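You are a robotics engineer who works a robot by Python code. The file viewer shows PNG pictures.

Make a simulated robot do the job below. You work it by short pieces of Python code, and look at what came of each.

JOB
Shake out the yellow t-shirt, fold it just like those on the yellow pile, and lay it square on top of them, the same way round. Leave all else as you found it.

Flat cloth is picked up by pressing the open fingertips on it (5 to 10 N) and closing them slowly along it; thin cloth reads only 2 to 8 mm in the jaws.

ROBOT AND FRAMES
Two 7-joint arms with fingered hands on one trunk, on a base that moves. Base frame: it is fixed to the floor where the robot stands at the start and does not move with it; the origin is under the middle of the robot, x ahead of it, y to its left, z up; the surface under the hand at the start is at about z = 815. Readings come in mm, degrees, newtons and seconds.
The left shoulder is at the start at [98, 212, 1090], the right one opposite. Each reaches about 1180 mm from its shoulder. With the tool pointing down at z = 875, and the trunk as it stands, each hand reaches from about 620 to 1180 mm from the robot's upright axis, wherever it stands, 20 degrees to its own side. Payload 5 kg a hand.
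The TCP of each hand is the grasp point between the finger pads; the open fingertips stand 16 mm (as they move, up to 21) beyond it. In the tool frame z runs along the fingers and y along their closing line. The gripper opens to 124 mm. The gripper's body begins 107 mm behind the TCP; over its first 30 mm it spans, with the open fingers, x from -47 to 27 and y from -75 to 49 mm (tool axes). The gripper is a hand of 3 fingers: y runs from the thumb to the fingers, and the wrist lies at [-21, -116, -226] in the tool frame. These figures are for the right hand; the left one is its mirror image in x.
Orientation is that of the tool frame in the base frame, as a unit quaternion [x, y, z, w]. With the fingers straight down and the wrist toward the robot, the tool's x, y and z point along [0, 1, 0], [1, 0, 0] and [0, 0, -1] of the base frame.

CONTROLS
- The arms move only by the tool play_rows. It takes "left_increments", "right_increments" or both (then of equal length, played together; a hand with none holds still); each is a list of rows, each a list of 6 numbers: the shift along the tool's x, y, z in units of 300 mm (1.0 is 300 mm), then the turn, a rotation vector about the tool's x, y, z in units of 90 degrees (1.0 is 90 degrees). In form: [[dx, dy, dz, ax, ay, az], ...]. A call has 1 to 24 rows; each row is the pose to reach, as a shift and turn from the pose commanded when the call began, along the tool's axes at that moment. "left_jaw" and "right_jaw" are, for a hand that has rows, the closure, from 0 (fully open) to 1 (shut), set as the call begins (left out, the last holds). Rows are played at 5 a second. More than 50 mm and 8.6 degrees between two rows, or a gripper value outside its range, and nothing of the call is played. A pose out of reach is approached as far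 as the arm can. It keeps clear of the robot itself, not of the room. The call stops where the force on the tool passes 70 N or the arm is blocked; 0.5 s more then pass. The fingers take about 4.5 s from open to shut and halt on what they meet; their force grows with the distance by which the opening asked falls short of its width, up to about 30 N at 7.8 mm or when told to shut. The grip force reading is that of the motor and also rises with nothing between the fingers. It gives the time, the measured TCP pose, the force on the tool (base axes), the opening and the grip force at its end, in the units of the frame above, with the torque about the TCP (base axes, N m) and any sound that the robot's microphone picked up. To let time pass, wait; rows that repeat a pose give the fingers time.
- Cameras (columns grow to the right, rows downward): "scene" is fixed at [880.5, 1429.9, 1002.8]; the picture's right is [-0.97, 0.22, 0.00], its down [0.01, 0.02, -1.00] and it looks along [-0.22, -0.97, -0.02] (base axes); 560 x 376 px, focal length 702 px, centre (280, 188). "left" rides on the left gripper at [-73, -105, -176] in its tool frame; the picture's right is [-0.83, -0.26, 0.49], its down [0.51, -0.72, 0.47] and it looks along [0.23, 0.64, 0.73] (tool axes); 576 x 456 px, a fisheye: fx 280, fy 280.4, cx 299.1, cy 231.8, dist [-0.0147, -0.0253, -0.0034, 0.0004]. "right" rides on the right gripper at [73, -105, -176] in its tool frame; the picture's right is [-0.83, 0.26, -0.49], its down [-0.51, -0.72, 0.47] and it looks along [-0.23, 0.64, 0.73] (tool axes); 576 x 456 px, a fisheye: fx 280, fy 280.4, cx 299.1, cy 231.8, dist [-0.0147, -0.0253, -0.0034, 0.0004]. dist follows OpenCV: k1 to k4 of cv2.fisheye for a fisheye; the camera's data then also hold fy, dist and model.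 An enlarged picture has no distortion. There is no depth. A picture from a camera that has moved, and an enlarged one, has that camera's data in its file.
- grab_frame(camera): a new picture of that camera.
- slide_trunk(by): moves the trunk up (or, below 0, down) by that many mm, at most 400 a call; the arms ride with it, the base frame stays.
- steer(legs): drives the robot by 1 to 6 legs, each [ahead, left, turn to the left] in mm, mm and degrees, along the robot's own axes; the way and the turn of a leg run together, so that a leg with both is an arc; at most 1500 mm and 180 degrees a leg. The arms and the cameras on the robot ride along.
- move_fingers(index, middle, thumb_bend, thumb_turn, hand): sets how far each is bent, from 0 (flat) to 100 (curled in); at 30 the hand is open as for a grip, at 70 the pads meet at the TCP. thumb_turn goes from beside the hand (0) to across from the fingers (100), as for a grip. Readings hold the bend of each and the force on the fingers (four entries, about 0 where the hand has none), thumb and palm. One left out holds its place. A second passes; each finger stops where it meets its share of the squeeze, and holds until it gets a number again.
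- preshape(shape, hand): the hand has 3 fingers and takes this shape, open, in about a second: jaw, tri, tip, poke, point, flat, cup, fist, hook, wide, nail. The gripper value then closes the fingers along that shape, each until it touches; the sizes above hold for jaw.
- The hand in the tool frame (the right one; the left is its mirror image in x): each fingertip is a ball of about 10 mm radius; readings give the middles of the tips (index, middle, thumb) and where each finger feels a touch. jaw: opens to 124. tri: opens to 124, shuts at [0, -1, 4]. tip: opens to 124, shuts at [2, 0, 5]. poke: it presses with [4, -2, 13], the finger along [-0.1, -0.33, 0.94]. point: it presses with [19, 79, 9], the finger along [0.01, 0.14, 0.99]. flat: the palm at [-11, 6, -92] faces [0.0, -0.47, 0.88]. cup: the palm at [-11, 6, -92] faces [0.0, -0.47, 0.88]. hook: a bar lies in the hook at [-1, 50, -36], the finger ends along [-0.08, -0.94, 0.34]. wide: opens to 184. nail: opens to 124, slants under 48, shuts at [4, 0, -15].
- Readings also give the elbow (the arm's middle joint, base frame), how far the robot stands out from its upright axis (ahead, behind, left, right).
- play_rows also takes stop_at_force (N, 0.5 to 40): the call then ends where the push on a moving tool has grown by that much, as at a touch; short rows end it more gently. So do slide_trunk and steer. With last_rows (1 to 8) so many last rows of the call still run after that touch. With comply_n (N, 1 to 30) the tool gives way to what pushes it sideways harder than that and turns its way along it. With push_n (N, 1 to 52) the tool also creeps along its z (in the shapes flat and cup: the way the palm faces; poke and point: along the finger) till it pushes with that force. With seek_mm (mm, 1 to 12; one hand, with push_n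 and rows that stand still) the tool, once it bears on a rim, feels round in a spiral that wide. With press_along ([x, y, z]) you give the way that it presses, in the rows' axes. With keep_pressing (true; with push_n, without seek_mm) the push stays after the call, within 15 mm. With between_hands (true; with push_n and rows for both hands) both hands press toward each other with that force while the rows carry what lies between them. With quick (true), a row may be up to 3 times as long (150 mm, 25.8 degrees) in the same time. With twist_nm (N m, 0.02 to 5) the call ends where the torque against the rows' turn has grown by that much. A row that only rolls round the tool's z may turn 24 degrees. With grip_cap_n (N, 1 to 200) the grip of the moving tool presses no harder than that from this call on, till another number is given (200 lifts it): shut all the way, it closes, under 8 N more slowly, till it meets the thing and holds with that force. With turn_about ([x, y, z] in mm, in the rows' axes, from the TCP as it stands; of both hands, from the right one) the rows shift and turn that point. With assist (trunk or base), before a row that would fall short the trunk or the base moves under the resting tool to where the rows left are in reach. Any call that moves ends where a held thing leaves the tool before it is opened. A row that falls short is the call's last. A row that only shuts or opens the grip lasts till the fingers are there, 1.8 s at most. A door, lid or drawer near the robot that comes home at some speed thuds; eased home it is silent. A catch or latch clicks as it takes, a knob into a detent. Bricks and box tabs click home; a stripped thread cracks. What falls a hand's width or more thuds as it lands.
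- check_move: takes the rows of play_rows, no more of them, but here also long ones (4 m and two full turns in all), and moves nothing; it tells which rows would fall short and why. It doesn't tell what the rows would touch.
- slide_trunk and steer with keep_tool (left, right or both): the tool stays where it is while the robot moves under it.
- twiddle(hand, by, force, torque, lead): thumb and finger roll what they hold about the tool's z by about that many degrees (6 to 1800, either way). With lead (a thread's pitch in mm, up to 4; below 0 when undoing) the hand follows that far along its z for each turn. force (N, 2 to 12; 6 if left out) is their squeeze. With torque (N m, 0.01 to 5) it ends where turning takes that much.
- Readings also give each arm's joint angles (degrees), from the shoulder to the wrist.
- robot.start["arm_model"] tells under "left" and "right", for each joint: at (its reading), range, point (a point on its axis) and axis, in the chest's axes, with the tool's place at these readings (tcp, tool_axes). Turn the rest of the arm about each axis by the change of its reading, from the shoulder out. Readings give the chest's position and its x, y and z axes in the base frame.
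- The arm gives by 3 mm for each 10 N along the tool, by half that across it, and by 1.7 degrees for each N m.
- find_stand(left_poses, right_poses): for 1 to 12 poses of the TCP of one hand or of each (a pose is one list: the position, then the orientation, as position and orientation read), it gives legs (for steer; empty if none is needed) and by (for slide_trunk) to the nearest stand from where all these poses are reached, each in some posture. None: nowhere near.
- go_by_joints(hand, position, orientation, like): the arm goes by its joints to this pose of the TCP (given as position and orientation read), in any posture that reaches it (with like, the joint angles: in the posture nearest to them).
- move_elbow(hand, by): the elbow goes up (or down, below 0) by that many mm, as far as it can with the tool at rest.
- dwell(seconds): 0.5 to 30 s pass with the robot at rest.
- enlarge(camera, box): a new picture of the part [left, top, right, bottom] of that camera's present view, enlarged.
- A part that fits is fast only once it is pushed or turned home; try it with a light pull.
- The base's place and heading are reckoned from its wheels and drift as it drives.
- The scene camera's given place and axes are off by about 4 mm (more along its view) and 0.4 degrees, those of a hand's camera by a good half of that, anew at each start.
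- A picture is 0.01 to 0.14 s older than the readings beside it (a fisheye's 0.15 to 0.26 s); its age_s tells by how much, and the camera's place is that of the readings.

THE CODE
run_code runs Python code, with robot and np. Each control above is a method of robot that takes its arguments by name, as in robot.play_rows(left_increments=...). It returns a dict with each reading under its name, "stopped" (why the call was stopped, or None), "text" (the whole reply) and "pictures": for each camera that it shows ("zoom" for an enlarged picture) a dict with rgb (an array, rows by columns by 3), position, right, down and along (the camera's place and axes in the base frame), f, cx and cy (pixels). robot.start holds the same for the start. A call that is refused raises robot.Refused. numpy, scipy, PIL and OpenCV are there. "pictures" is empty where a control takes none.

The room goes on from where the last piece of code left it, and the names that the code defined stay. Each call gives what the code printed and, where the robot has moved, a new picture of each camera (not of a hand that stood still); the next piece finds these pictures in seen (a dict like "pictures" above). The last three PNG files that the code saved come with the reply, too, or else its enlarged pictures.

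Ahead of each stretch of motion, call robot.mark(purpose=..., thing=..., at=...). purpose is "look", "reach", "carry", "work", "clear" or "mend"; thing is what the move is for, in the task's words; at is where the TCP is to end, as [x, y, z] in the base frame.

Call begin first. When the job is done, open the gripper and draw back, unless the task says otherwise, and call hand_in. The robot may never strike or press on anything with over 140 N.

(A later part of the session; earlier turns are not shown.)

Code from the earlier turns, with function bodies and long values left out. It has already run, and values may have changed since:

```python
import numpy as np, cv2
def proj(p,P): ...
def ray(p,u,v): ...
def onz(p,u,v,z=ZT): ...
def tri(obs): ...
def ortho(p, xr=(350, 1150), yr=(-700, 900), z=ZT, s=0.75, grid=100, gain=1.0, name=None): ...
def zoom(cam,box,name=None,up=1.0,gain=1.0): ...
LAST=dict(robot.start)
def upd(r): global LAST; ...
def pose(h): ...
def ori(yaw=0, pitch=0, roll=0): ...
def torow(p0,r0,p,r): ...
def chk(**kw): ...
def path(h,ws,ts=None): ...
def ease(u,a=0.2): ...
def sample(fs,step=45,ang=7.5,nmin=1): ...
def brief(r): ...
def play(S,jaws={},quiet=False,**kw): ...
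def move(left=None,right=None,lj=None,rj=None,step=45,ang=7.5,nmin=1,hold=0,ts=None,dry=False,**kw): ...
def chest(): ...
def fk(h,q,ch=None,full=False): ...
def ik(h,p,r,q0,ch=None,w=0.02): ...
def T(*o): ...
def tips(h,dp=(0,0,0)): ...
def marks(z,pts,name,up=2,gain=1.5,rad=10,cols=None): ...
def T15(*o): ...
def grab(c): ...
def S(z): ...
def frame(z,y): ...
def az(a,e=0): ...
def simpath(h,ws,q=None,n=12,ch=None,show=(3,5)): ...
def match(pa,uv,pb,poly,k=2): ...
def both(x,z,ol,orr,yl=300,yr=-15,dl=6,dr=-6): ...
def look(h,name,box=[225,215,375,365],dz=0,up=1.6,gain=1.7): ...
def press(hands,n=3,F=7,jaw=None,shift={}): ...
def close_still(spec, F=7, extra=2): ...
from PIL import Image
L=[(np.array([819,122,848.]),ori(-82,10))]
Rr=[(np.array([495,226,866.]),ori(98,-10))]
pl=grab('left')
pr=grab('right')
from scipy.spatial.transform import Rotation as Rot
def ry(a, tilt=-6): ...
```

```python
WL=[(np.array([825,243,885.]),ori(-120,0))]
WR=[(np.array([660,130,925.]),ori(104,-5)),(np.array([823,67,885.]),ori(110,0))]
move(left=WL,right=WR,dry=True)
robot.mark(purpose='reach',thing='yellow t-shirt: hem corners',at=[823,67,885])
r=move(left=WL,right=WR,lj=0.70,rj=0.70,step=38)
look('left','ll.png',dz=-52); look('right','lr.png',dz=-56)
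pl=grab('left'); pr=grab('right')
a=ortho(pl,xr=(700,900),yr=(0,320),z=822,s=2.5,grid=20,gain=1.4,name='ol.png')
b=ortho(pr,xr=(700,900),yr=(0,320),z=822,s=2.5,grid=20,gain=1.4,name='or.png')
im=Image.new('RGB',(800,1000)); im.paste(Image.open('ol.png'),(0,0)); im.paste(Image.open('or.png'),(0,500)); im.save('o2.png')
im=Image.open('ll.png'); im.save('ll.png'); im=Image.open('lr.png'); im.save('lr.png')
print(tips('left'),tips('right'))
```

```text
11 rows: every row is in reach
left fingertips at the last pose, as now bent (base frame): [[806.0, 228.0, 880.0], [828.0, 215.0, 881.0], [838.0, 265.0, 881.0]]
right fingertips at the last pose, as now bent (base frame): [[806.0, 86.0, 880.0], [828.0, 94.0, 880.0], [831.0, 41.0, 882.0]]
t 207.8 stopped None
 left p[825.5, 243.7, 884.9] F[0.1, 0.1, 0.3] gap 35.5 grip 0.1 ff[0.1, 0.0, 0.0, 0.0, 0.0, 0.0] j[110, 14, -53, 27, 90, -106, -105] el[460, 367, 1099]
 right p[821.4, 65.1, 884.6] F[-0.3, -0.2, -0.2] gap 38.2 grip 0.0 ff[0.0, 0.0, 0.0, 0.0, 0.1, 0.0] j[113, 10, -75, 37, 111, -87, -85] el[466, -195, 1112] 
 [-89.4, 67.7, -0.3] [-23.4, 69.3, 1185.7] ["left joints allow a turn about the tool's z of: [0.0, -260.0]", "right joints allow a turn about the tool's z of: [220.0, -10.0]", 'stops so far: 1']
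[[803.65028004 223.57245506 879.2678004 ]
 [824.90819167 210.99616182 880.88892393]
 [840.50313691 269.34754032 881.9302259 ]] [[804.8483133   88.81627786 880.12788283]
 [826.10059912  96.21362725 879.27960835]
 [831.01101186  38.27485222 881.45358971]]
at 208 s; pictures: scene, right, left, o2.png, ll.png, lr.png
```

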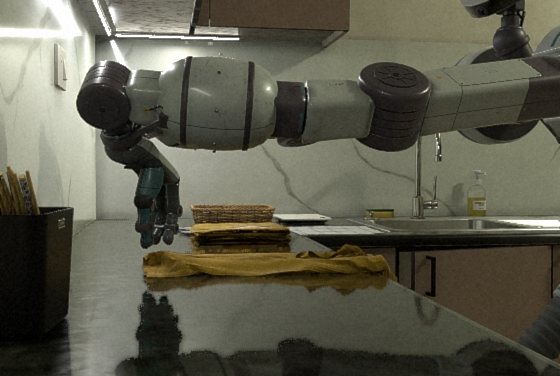

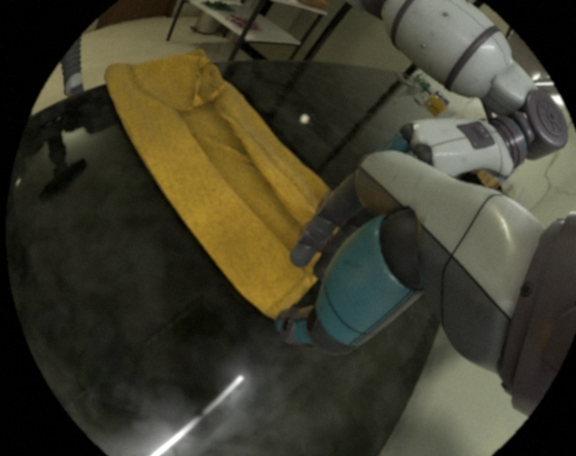

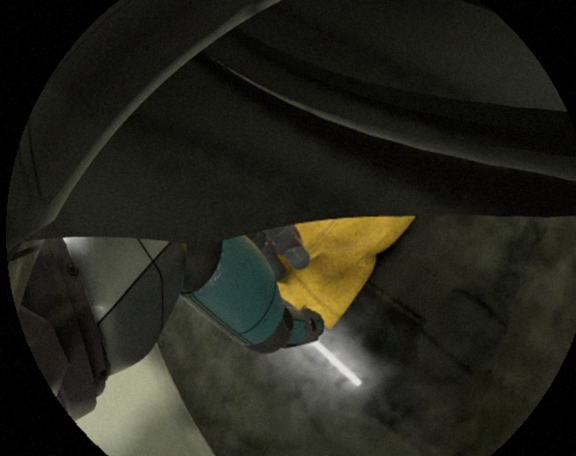

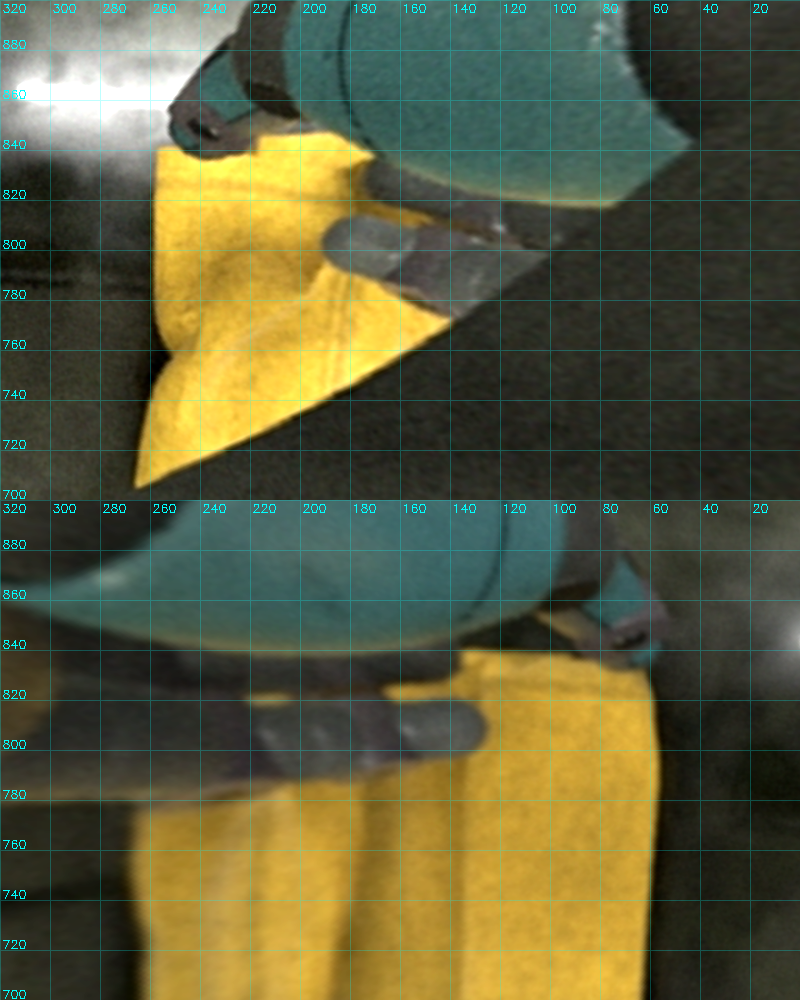

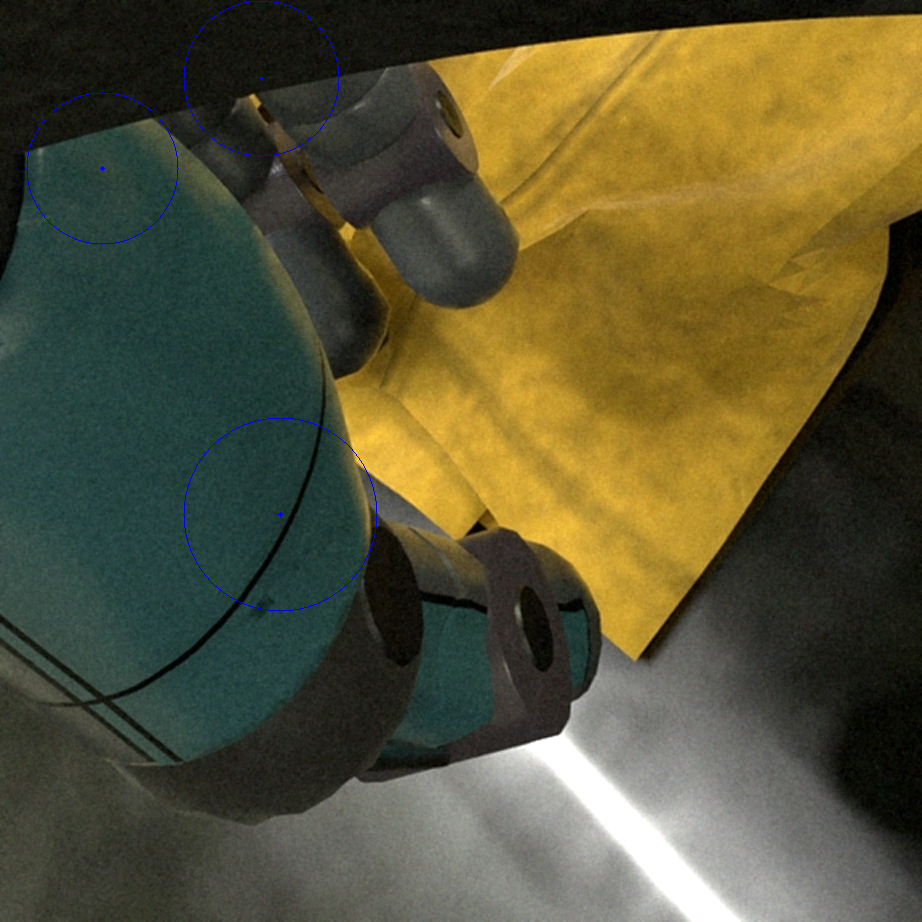

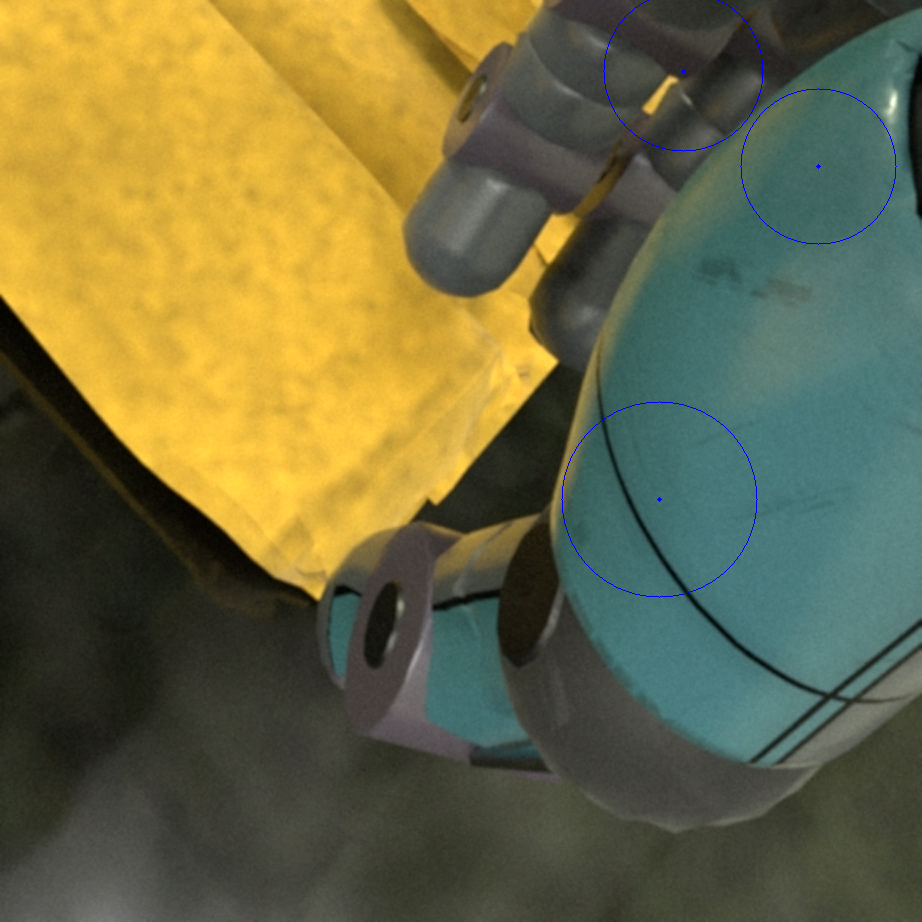

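```python
WL=[(np.array([825,243,841.]),ori(-113,7))]
WR=[(np.array([819,68,835.]),ori(110,7))]
simpath('left',WL,n=2); simpath('right',WR,n=2)
robot.mark(purpose='reach',thing='yellow t-shirt: hem corners',at=[819,68,829])
r=move(left=WL,right=WR,nmin=4,quiet=True)
r=press(['left','right'],n=5,F=7)
brief(LAST)
print(tips('left'),tips('right'))
print(LAST['left_finger forces'],LAST['right_finger forces'],LAST.get('left_touch'),LAST.get('right_touch'))
look('left','ll.png',dz=0); look('right','lr.png',dz=0)
```

```text
[825. 243. 863.] [ 109   13  -51   24   91 -105 -105] 0.0 [[459, 363, 1091], [902, 349, 1081]]
   [825. 243. 841.] [ 108   13  -50   19   93 -103 -106] 0.0 [[459, 358, 1085], [900, 366, 1051]]
   [820.  67. 860.] [111  10 -74  34 113 -87 -88] 0.0 [[464, -189, 1097], [884, -48, 1078]]
   [819.  68. 835.] [109   8 -74  30 116 -87 -92] 0.0 [[463, -178, 1084], [888, -59, 1045]]
t 210.5 stopped None
 left p[824.6, 242.5, 836.8] F[1.2, 1.8, 5.9] gap 39.5 grip 0.0 ff[0.0, 0.0, 0.1, 0.0, 5.6, 0.1] j[108, 12, -49, 19, 92, -103, -106] el[459, 355, 1082]
 right p[818.7, 68.9, 830.5] F[0.0, -1.1, 7.5] gap 36.0 grip 0.1 ff[0.0, 0.0, 0.1, 0.0, 6.7, 0.0] j[109, 8, -74, 29, 116, -87, -92] el[463, -176, 1081] 
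 [-89.4, 67.8, -0.3] [-24.0, 69.1, 1184.9] ["left joints allow a turn about the tool's z of: [0.0, -240.0]", "right joints allow a turn about the tool's z of: [220.0, 0.0]", 'stops so far: 1']
[[-8.8, 28.4, 5.5], [15.9, 28.6, 3.9], [0.1, -30.1, 3.1]] [[7.7, 27.6, 6.3], [-14.9, 27.7, 5.4], [0.0, -28.9, 3.7]]
t 210.5 stopped None
 left p[824.6, 242.5, 836.8] F[1.2, 1.8, 5.9] gap 39.5 grip 0.0 ff[0.0, 0.0, 0.1, 0.0, 5.6, 0.1] j[108, 12, -49, 19, 92, -103, -106] el[459, 355, 1082]
 right p[818.7, 68.9, 830.5] F[0.0, -1.1, 7.5] gap 36.0 grip 0.1 ff[0.0, 0.0, 0.1, 0.0, 6.7, 0.0] j[109, 8, -74, 29, 116, -87, -92] el[463, -176, 1081] 
 [-89.4, 67.8, -0.3] [-24.0, 69.1, 1184.9] ["left joints allow a turn about the tool's z of: [0.0, -240.0]", "right joints allow a turn about the tool's z of: [220.0, 0.0]", 'stops so far: 1']
[[805.09756006 219.50752593 834.50849991]
 [827.76794311 209.70508919 836.13821342]
 [836.4076025  269.60344091 830.34910749]] [[801.85401098  92.72976527 827.48421798]
 [823.0981284  100.43889797 828.39895707]
 [828.35196192  42.33417927 823.42915847]]
[0.0, 0.0, 0.1, 0.0, 5.6, 0.1] [0.0, 0.0, 0.1, 0.0, 6.7, 0.0] [None, None, [-4.7, -34.9, 15.9]] [None, None, [5.0, -32.9, 16.0]]
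at 211 s; pictures: scene, right, left, ll.png, lr.png
```

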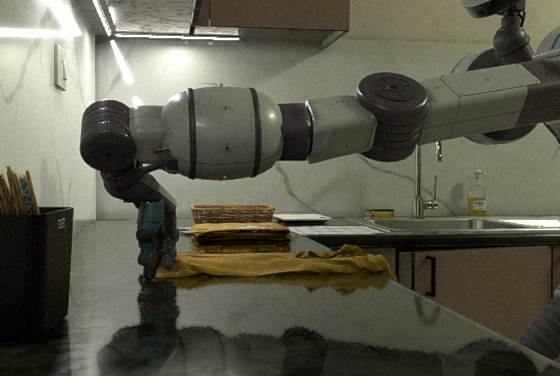

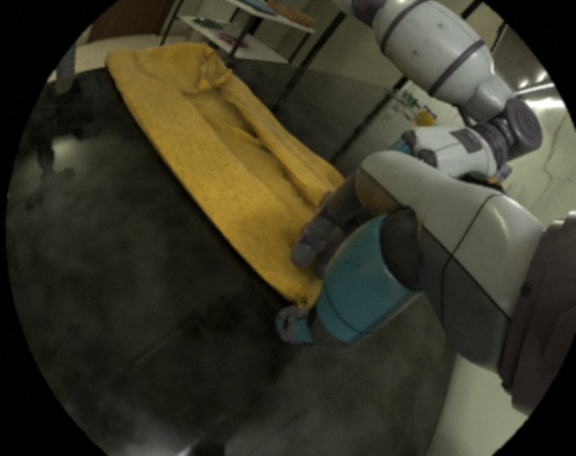

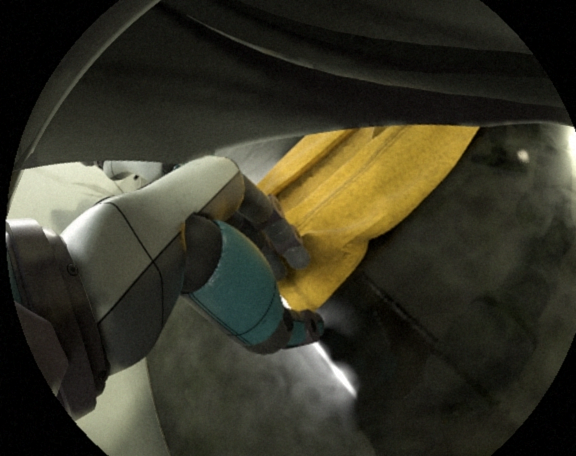

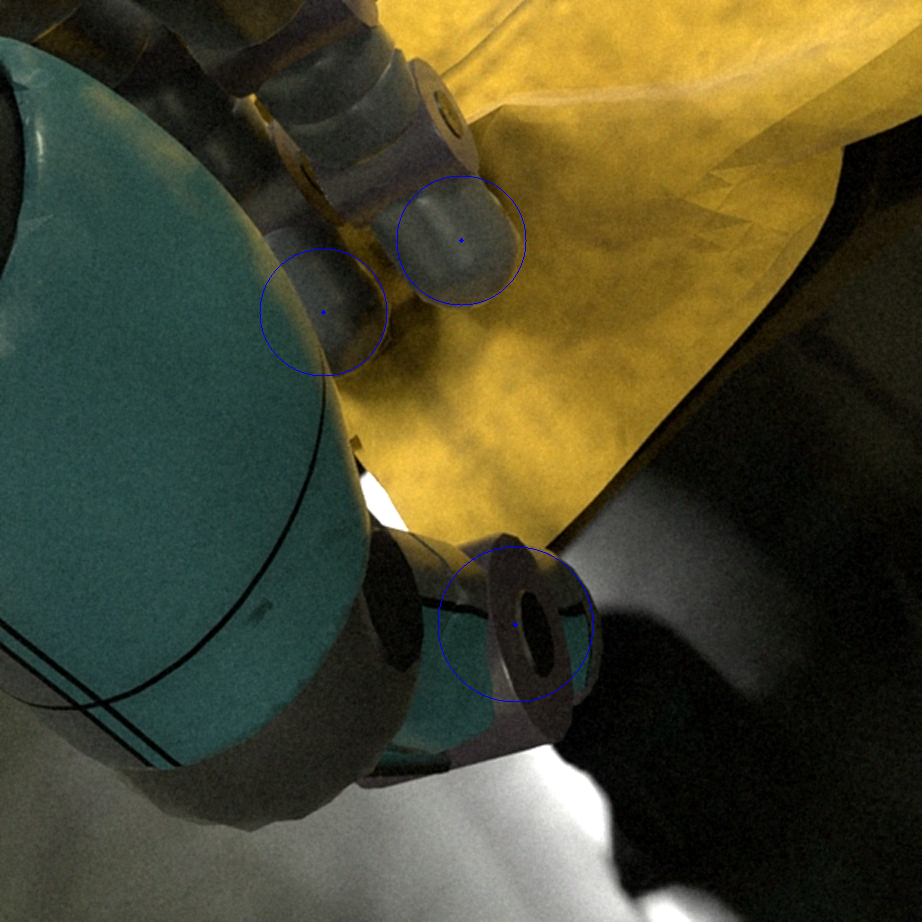

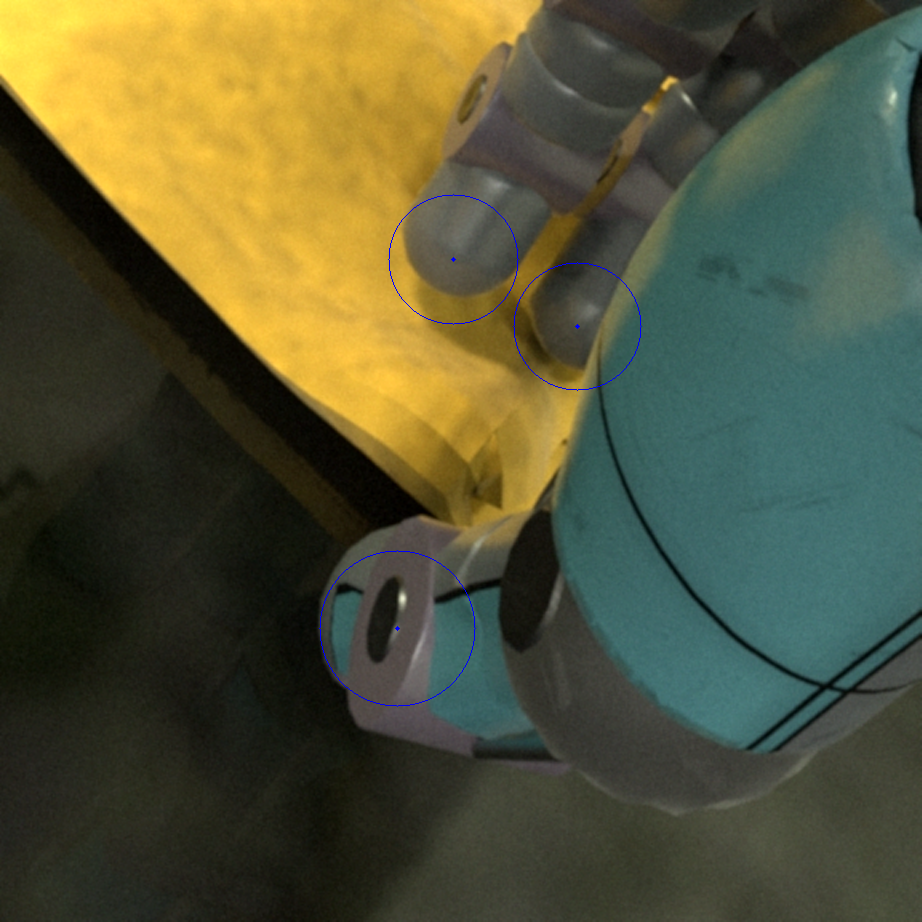

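```python
robot.mark(purpose='work',thing='yellow t-shirt: pinch the hem corners',at=[815,80,829])
rows=[[0,0,0,a/90,0,0] for a in (1.5,3,4.2,4.2)]
r=robot.play_rows(left_increments=rows,right_increments=rows,push_n=7); upd(r); brief(r)
print(LAST.get('left_touch'),LAST.get('right_touch'))
```

```text
t 211.9 stopped None
 left p[824.3, 241.6, 835.1] F[0.9, -0.2, 3.9] gap 36.5 grip 0.1 ff[0.0, 0.1, 0.0, 0.1, 0.5, 0.0] j[105, 15, -50, 28, 90, -101, -102] el[452, 376, 1065]
 right p[818.4, 69.7, 828.5] F[0.2, 1.1, 6.3] gap 36.5 grip 0.0 ff[0.0, 0.0, 0.0, 0.0, 4.3, 0.0] j[110, 9, -76, 32, 113, -86, -90] el[463, -181, 1084] 
 [-89.4, 67.8, -0.3] [-23.9, 68.9, 1184.9] ["left joints allow a turn about the tool's z of: [0.0, -250.0]", "right joints allow a turn about the tool's z of: [220.0, -10.0]", 'stops so far: 1']
[None, None, [-5.1, -32.8, 16.4]] [None, None, [5.8, -34.0, 15.6]]
at 212 s; pictures: scene, right, left
```

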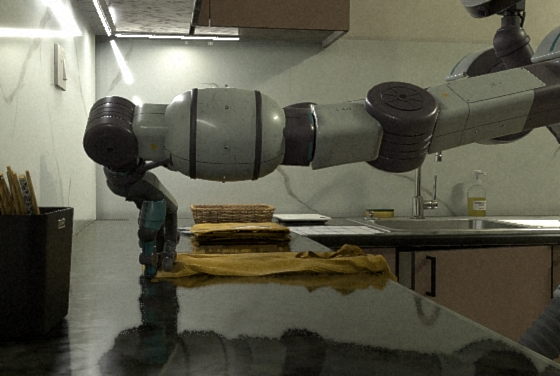

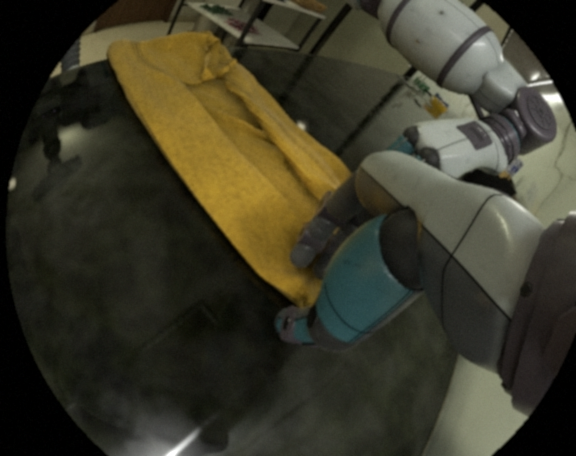

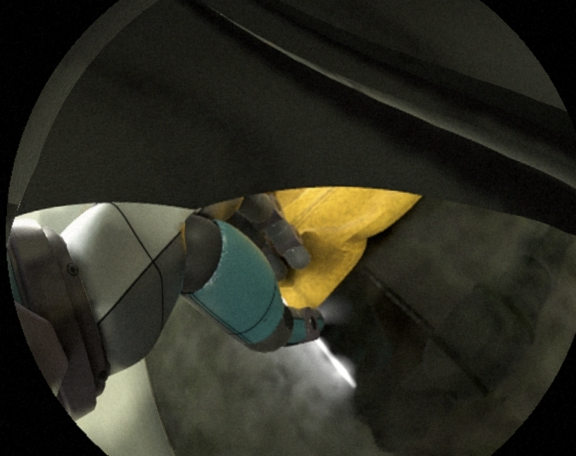

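```python
r=press(['left','right'],n=2,F=7)
r=close_still({'left':'fingers','right':'fingers'})
print(LAST['left_fingertips'],LAST['right_fingertips'])
look('left','ll.png',dz=0); look('right','lr.png',dz=0)
```

```text
t 212.8 stopped None
 left p[824.0, 241.2, 834.9] F[0.5, 0.0, 6.0] gap 37.5 grip 0.0 ff[0.1, 0.0, 0.0, 0.0, 1.9, 0.0] j[105, 15, -50, 28, 90, -101, -102] el[451, 377, 1064]
 right p[818.4, 69.8, 828.1] F[0.5, 0.7, 5.6] gap 38.8 grip 0.2 ff[0.0, 0.0, 0.0, 0.0, 2.0, 0.1] j[110, 9, -76, 32, 113, -86, -90] el[463, -181, 1083] 
 [-89.4, 67.8, -0.3] [-23.9, 69.2, 1184.9] ["left joints allow a turn about the tool's z of: [0.0, -250.0]", "right joints allow a turn about the tool's z of: [220.0, -10.0]", 'stops so far: 1']
[[-8.8, 28.4, 5.5], [16.5, 28.5, 5.6], [0.4, -29.5, 3.7]] [[8.6, 28.2, 4.6], [-14.9, 27.7, 5.4], [0.1, -30.1, 2.0]]
t 215.4 stopped None
 left p[815.1, 219.5, 835.4] F[0.7, 1.3, 6.2] gap 0.0 grip 30.1 ff[0.0, 0.0, 0.0, 0.0, 0.1, 0.1] j[103, 16, -49, 35, 90, -100, -97] el[445, 385, 1048]
 right p[810.3, 90.7, 828.2] F[0.7, -2.1, 5.9] gap 0.0 grip 29.9 ff[0.0, 0.0, 0.0, 0.1, 3.8, 0.0] j[109, 8, -75, 36, 112, -84, -87] el[463, -180, 1079] 
 [-89.4, 67.7, -0.3] [-24.0, 68.7, 1184.9] ["left joints allow a turn about the tool's z of: [10.0, -250.0]", "right joints allow a turn about the tool's z of: [220.0, -10.0]", 'stops so far: 1']
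[[-9.8, 5.1, 5.5], [15.2, 2.2, 2.8], [0.3, -11.9, 4.2]] [[9.1, 0.7, 3.5], [-14.8, 1.3, 2.6], [-0.1, -14.1, 3.8]]
[[-9.8, 5.1, 5.5], [15.2, 2.2, 2.8], [0.3, -11.9, 4.2]] [[9.1, 0.7, 3.5], [-14.8, 1.3, 2.6], [-0.1, -14.1, 3.8]]
at 215 s; pictures: scene, right, left, ll.png, lr.png
```

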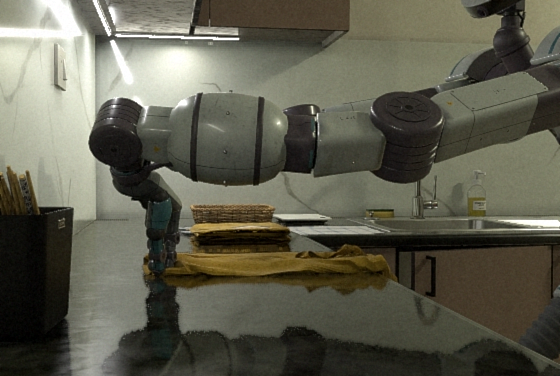

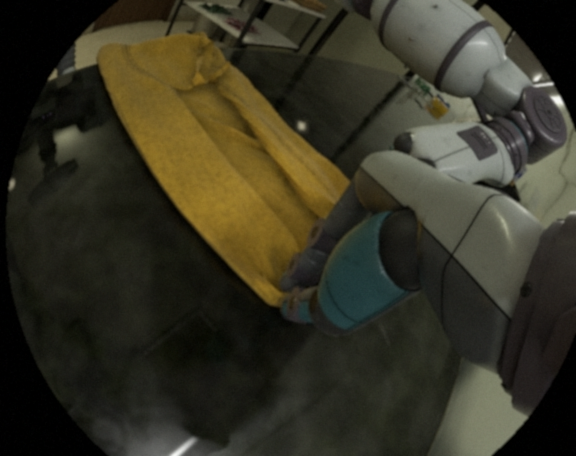

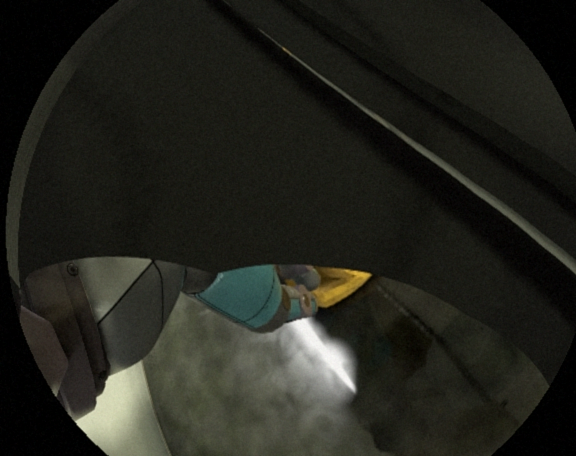

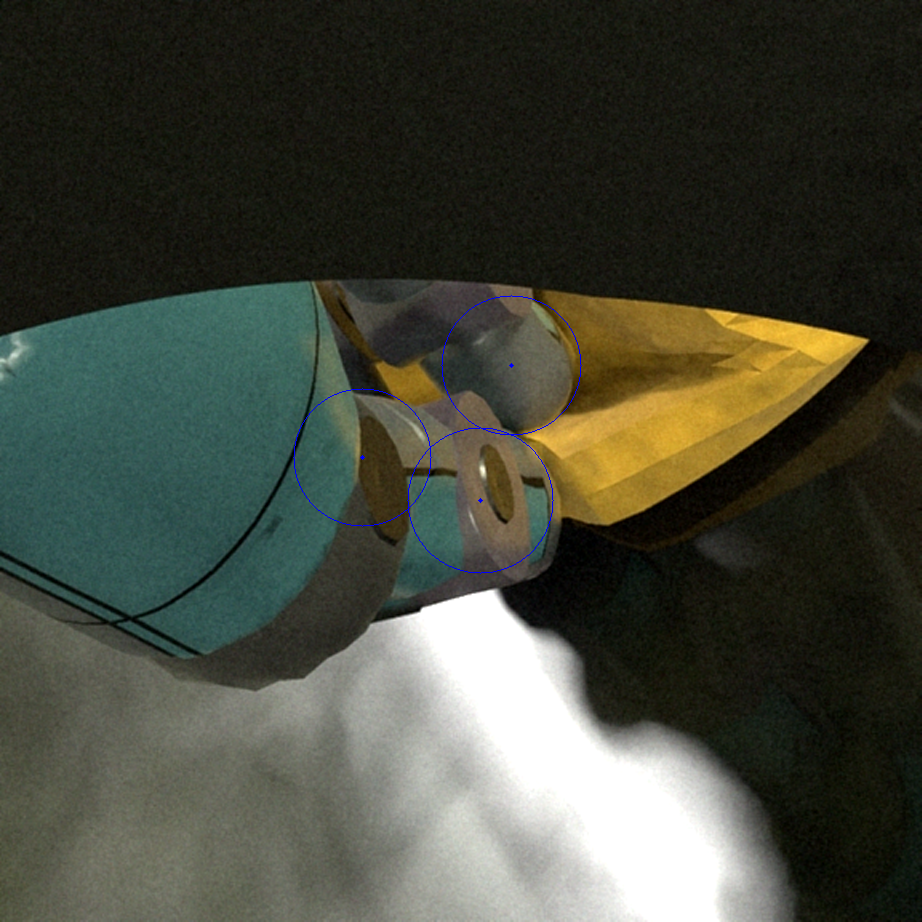

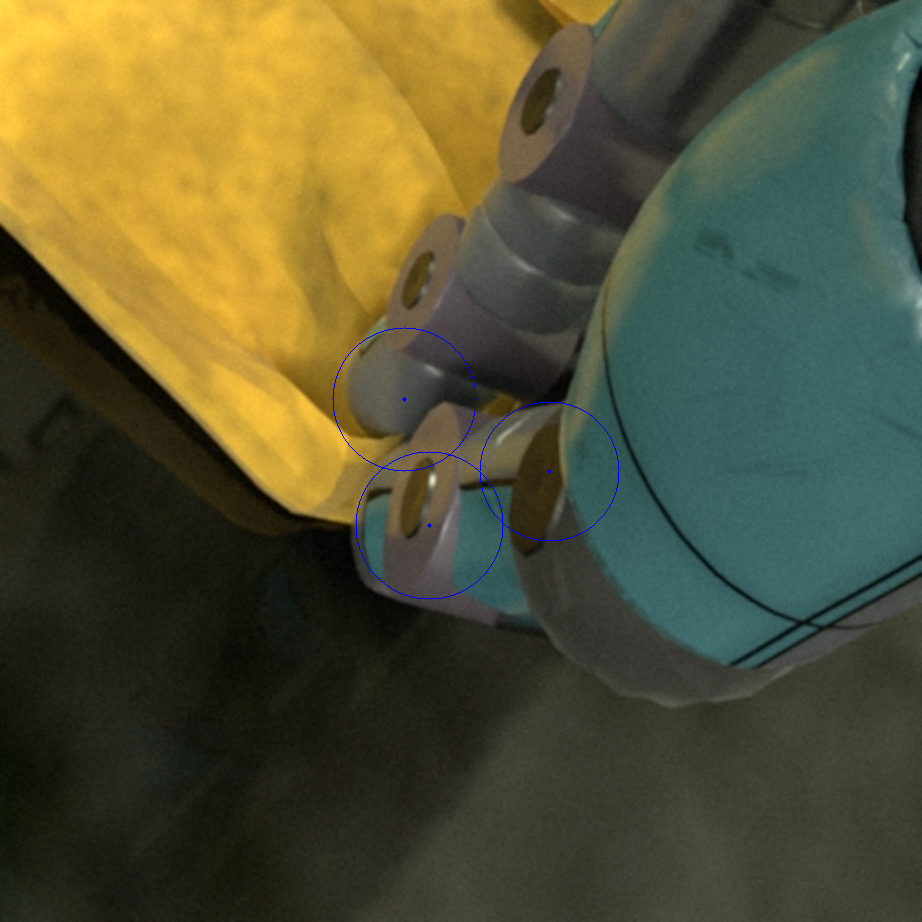

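```python
WL=[(np.array([806,228,875.]),ry(5)*ori(-110,3)),(np.array([782,238,922.]),ry(14)*ori(-106,3))]
WR=[(np.array([800,84,868.]),ry(5)*ori(107,3)),(np.array([772,82,915.]),ry(14)*ori(100,3))]
simpath('left',WL,n=3); simpath('right',WR,n=3)
robot.mark(purpose='work',thing='yellow t-shirt: fold the hem up to the shoulders',at=[430,115,860])
r=move(left=WL,right=WR,step=20)
print(LAST['left_fingertips'],LAST['right_fingertips'])
zoom('scene',[120,190,420,310],'sz.png',up=1.5,gain=1.3)
pl=grab('left'); pr=grab('right')
Image.fromarray(pl['rgb']).resize((1152,912)).save('l.png')
Image.fromarray(pr['rgb']).resize((1152,912)).save('r.png')
```

```text
[808. 226. 868.] [101  22 -48  48  92 -98 -90] 0.0 [[427, 432, 1037], [857, 340, 1090]]
   [797. 233. 897.] [ 99  27 -48  59  94 -93 -85] 0.0 [[408, 474, 1029], [823, 351, 1120]]
   [782. 238. 922.] [ 97  32 -47  70  95 -88 -81] 0.0 [[386, 513, 1025], [784, 360, 1145]]
   [801.  84. 864.] [109  16 -75  51 110 -79 -79] 0.0 [[454, -241, 1085], [843, -29, 1088]]
   [789.  83. 892.] [110  22 -74  63 106 -73 -71] 0.0 [[442, -287, 1089], [804, -33, 1118]]
   [772.  82. 915.] [110  26 -74  74 100 -67 -62] 0.0 [[429, -324, 1092], [761, -34, 1141]]
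t 217.3 stopped None
 left p[782.4, 237.6, 917.8] F[0.2, -0.3, 0.3] gap 0.0 grip 30.0 ff[0.0, 0.0, 0.1, 0.1, 0.1, 0.0] j[95, 30, -42, 70, 90, -92, -81] el[387, 499, 1008]
 right p[773.1, 82.9, 911.1] F[-0.1, -0.1, -0.4] gap 0.0 grip 29.9 ff[0.1, 0.0, 0.0, 0.1, 0.0, 0.0] j[111, 26, -76, 74, 103, -66, -63] el[431, -325, 1099] 
 [-89.4, 67.7, -0.3] [-22.6, 68.9, 1185.6] ["left joints allow a turn about the tool's z of: [100.0, -170.0]", "right joints allow a turn about the tool's z of: [210.0, -120.0]", 'stops so far: 1']
[[-9.8, 5.1, 5.5], [15.2, 2.2, 2.8], [2.1, -11.9, 4.3]] [[9.0, 2.5, 5.6], [-14.8, 1.3, 2.6], [-0.4, -12.9, 4.0]]
at 218 s; pictures: scene, right, left, sz.png, l.png, r.png
```

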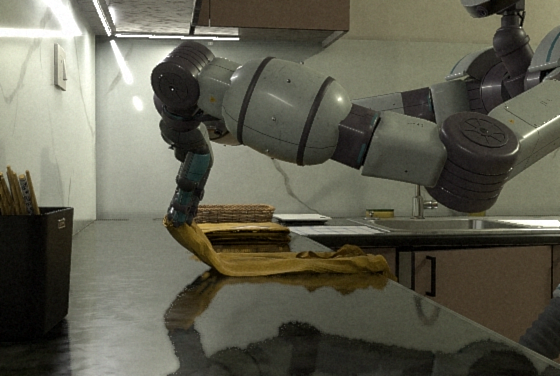

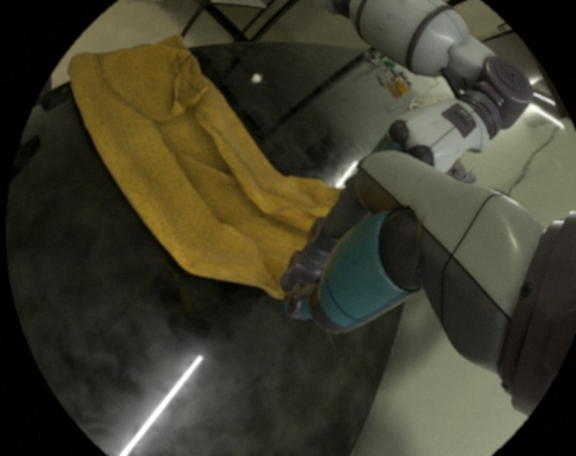

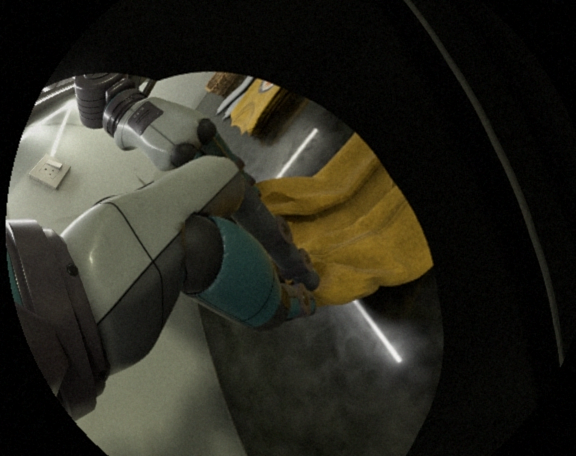

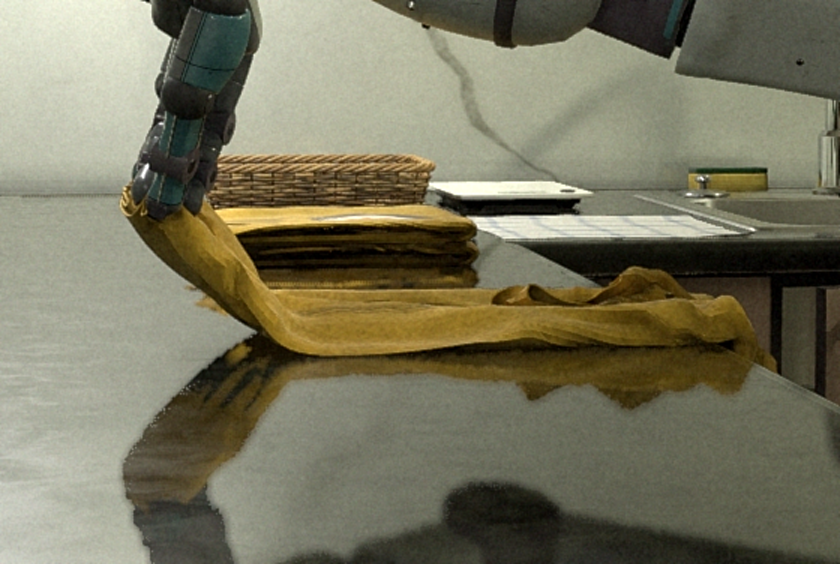

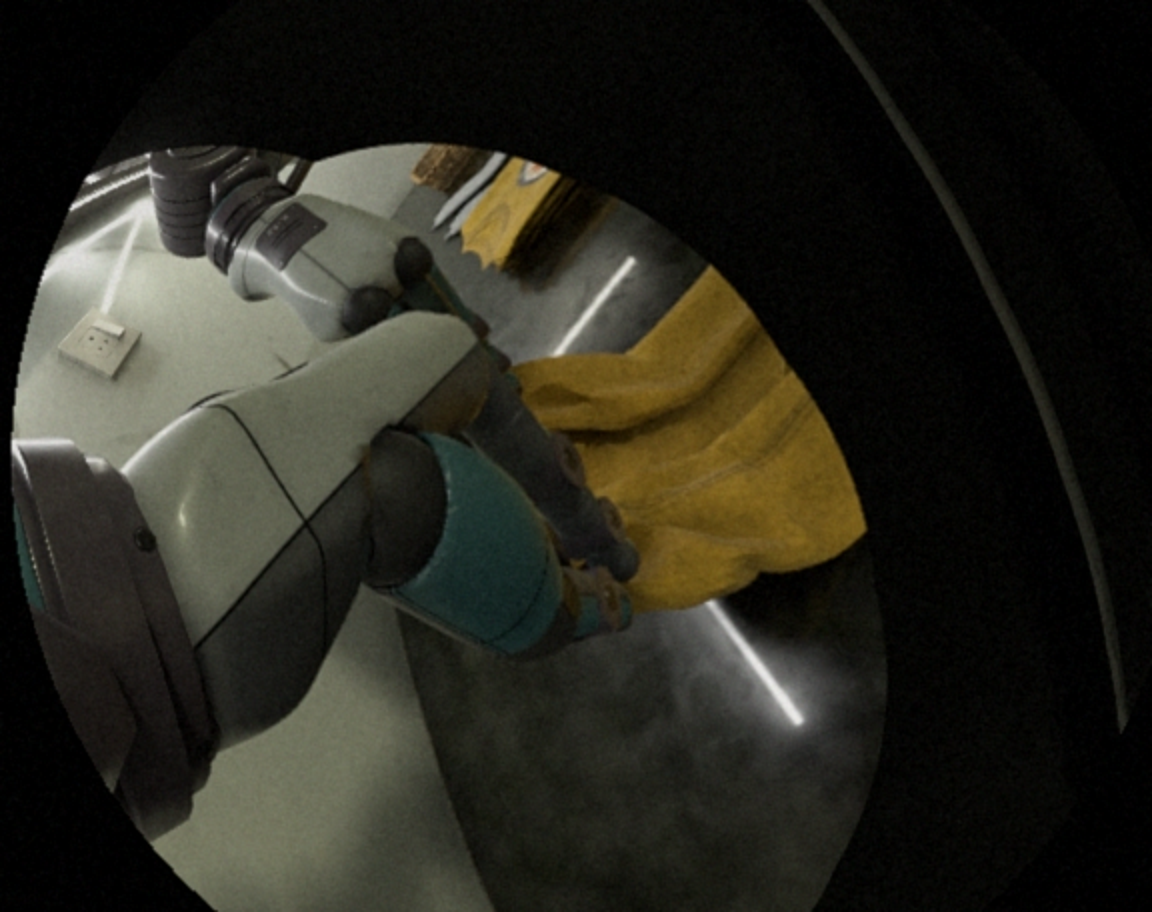

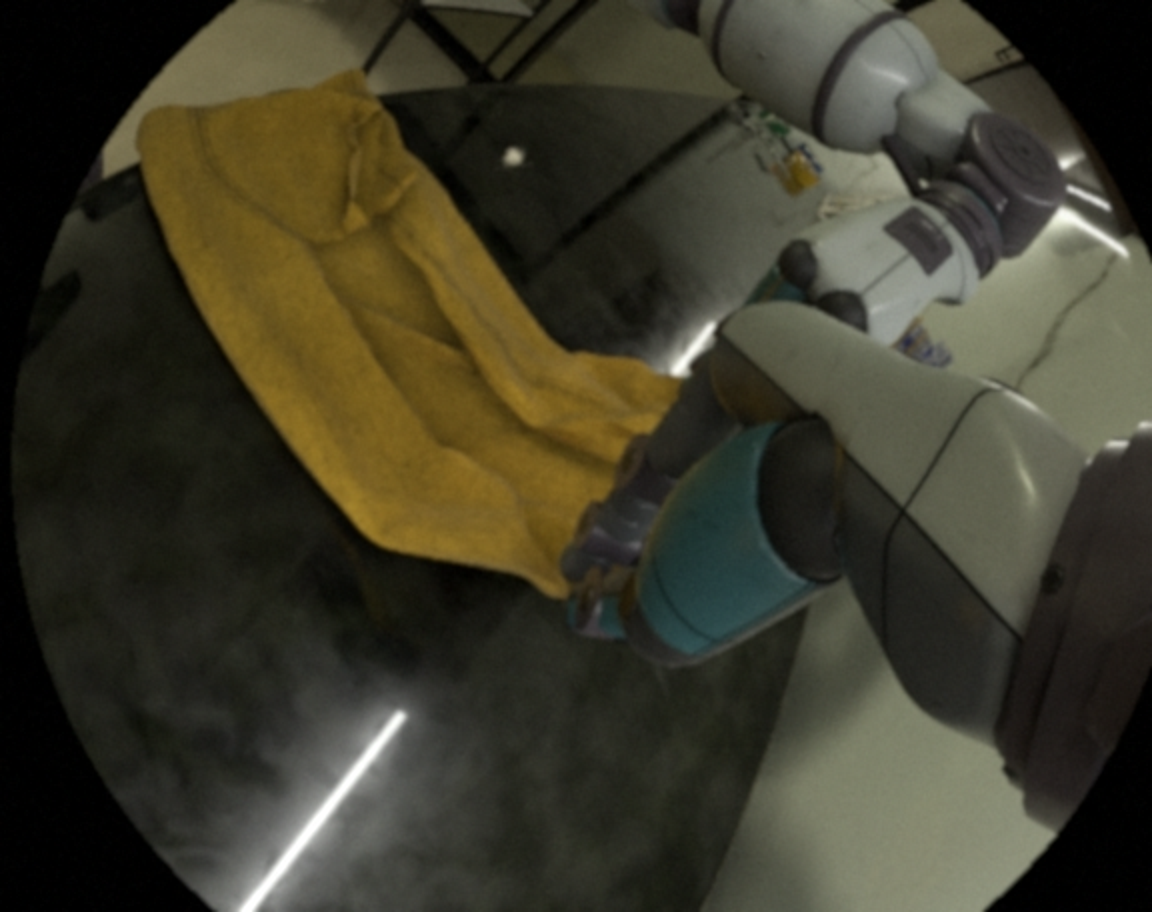

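```python
def sh(W,d): return [(p+np.array(d),R) for p,R in W]
WL1=[(np.array([740,246,958.]),ry(24)*ori(-100,5)),(np.array([690,252,976.]),ry(34)*ori(-98,6))]
WR1=[(np.array([727,84,951.]),ry(24)*ori(92,5)),(np.array([675,90,969.]),ry(34)*ori(88,6))]
simpath('left',WL1,n=3); simpath('right',WR1,n=3)
for amax in (60,75):
    print('amax',amax)
    WL2=[(np.array([590,262,976.]),ry(34)*ori(-98,6)),(np.array([520,269,945.]),ry(amax*0.75)*ori(-97,6)),(np.array([450,276,872.]),ry(amax)*ori(-96,6))]
    WR2=[(np.array([575,100,969.]),ry(34)*ori(88,6)),(np.array([502,107,938.]),ry(amax*0.75)*ori(86,6)),(np.array([430,114,865.]),ry(amax)*ori(84,6))]
    simpath('left',WL1+sh(WL2,[100,0,0]),n=7); simpath('right',WR1+sh(WR2,[100,0,0]),n=7)
```

```text
[758. 243. 945.] [ 92  36 -41  82  92 -85 -76] 0.0 [[355, 545, 1001], [732, 376, 1161]]
   [728. 248. 964.] [ 88  43 -40  93  93 -76 -73] 0.0 [[316, 589, 997], [673, 389, 1168]]
   [690. 252. 976.] [ 84  50 -40 104  94 -67 -72] 0.0 [[270, 633, 1001], [608, 399, 1166]]
   [747.  83. 938.] [111  32 -76  87  95 -59 -53] 0.0 [[412, -368, 1102], [704, -39, 1157]]
   [715.  85. 957.] [110  37 -76  99  84 -53 -42] 0.0 [[391, -402, 1103], [639, -41, 1165]]
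   [675.  90. 969.] [108  40 -75 111  70 -50 -30] 0.0 [[372, -427, 1093], [568, -36, 1162]]
amax 60
   [757. 243. 946.] [ 92  37 -41  82  92 -84 -76] 0.0 [[354, 546, 1000], [730, 376, 1161]]
   [722. 247. 966.] [ 88  44 -40  94  93 -76 -73] 0.0 [[312, 594, 998], [665, 389, 1169]]
   [690. 256. 976.] [ 84  50 -39 104  94 -67 -73] 0.0 [[268, 633, 1000], [608, 403, 1166]]
   [661. 267. 965.] [ 77  55 -35 111  92 -61 -75] 0.0 [[223, 660, 989], [559, 417, 1144]]
   [613. 270. 940.] [ 66  62 -32 120  89 -49 -76] 0.0 [[158, 693, 992], [491, 422, 1103]]
   [579. 273. 910.] [ 58  69 -34 126  87 -34 -81] 0.0 [[107, 720, 1018], [438, 427, 1055]]
   [550. 276. 872.] [ 50  74 -36 129  83 -19 -86] 0.0 [[71, 734, 1037], [392, 432, 997]]
   [747.  83. 938.] [111  32 -76  87  95 -58 -53] 0.0 [[412, -368, 1104], [703, -39, 1157]]
   [711.  85. 958.] [110  37 -76 100  84 -53 -41] 0.0 [[390, -405, 1105], [635, -41, 1165]]
   [675.  91. 969.] [108  40 -75 111  70 -50 -30] 0.0 [[372, -427, 1095], [568, -36, 1162]]
   [647. 105. 959.] [105  41 -75 117  57 -50 -22] 0.0 [[366, -430, 1077], [521, -20, 1141]]
   [596. 108. 934.] [ 98  43 -75 127  39 -52 -14] 0.0 [[343, -441, 1036], [448, -16, 1100]]
   [561. 111. 904.] [ 91  43 -76 133  22 -54 -10] 0.0 [[320, -444, 991], [392, -11, 1050]]
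   [530. 114. 865.] [ 81  43 -77 135   4 -54  -8] 0.0 [[286, -442, 939], [343, -6, 990]]
amax 75
   [751. 244. 951.] [ 91  38 -40  84  92 -83 -75] 0.0 [[346, 555, 999], [718, 379, 1164]]
   [702. 249. 972.] [ 85  47 -39 100  93 -72 -72] 0.0 [[291, 612, 994], [633, 393, 1170]]
   [686. 265. 975.] [ 81  52 -36 106  93 -64 -75] 0.0 [[251, 642, 992], [592, 413, 1158]]
   [656. 267. 963.] [ 70  55 -30 115  89 -55 -78] 0.0 [[198, 664, 970], [533, 419, 1125]]
   [619. 269. 945.] [ 62  64 -31 123  86 -39 -82] 0.0 [[137, 700, 992], [471, 424, 1082]]
   [586. 272. 915.] [ 50  69 -30 127  84 -23 -90] 0.0 [[84, 720, 1006], [418, 430, 1023]]
   [550. 276. 872.] [ 56  78 -53 129  70   3 -86] 0.1 [[70, 742, 1066], [366, 435, 948]]
   [741.  84. 943.] [111  33 -76  89  93 -57 -51] 0.0 [[408, -376, 1105], [691, -40, 1159]]
   [691.  86. 964.] [109  39 -75 105  78 -52 -36] 0.0 [[380, -418, 1101], [603, -40, 1167]]
   [672. 102. 968.] [107  40 -75 112  64 -50 -27] 0.0 [[374, -422, 1086], [555, -23, 1155]]
   [642. 105. 957.] [101  41 -74 121  46 -50 -20] 0.0 [[356, -433, 1053], [494, -18, 1123]]
   [603. 107. 938.] [ 94  42 -73 129  27 -52 -15] 0.0 [[332, -440, 1007], [428, -13, 1078]]
   [568. 110. 909.] [ 84  42 -74 134   6 -53 -13] 0.0 [[298, -440, 952], [371, -8, 1018]]
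   [530. 114. 865.] [ 72  42 -76 135 -18 -50 -11] 0.0 [[247, -438, 894], [317, -3, 941]]
at 218 s; pictures: none, as the robot has not moved
```

```python
robot.mark(purpose='work',thing='yellow t-shirt: fold the hem up to the shoulders',at=[430,115,865])
r=move(left=WL1,right=WR1,step=22,quiet=True)
r=robot.steer(legs=[[-100,0,0]]); upd(r); brief(r)
zoom('scene',[120,160,420,310],'sz.png',up=1.5,gain=1.3)
pl=grab('left'); pr=grab('right')
a=ortho(pl,xr=(350,750),yr=(0,350),z=825,s=2,grid=50,gain=1.4,name='ol.png')
b=ortho(pr,xr=(350,750),yr=(0,350),z=825,s=2,grid=50,gain=1.4,name='or.png')
```

```text
t 221.6 stopped None
 left p[589.8, 251.7, 975.1] F[0.5, 0.0, 0.2] gap 0.0 grip 30.0 ff[0.0, 0.0, 0.0, 0.0, 0.1, 0.0] j[79, 46, -31, 104, 89, -72, -72] el[172, 610, 963]
 right p[574.2, 89.9, 968.2] F[-0.4, -0.3, -0.2] gap 0.0 grip 29.8 ff[0.0, 0.0, 0.1, 0.1, 0.1, 0.1] j[112, 41, -79, 111, 71, -47, -28] el[271, -432, 1114] 
 [-190.3, 67.8, -0.1] [-122.7, 69.4, 1184.8] ['stops so far: 1']
at 222 s; pictures: scene, right, left, sz.png, ol.png, or.png
```

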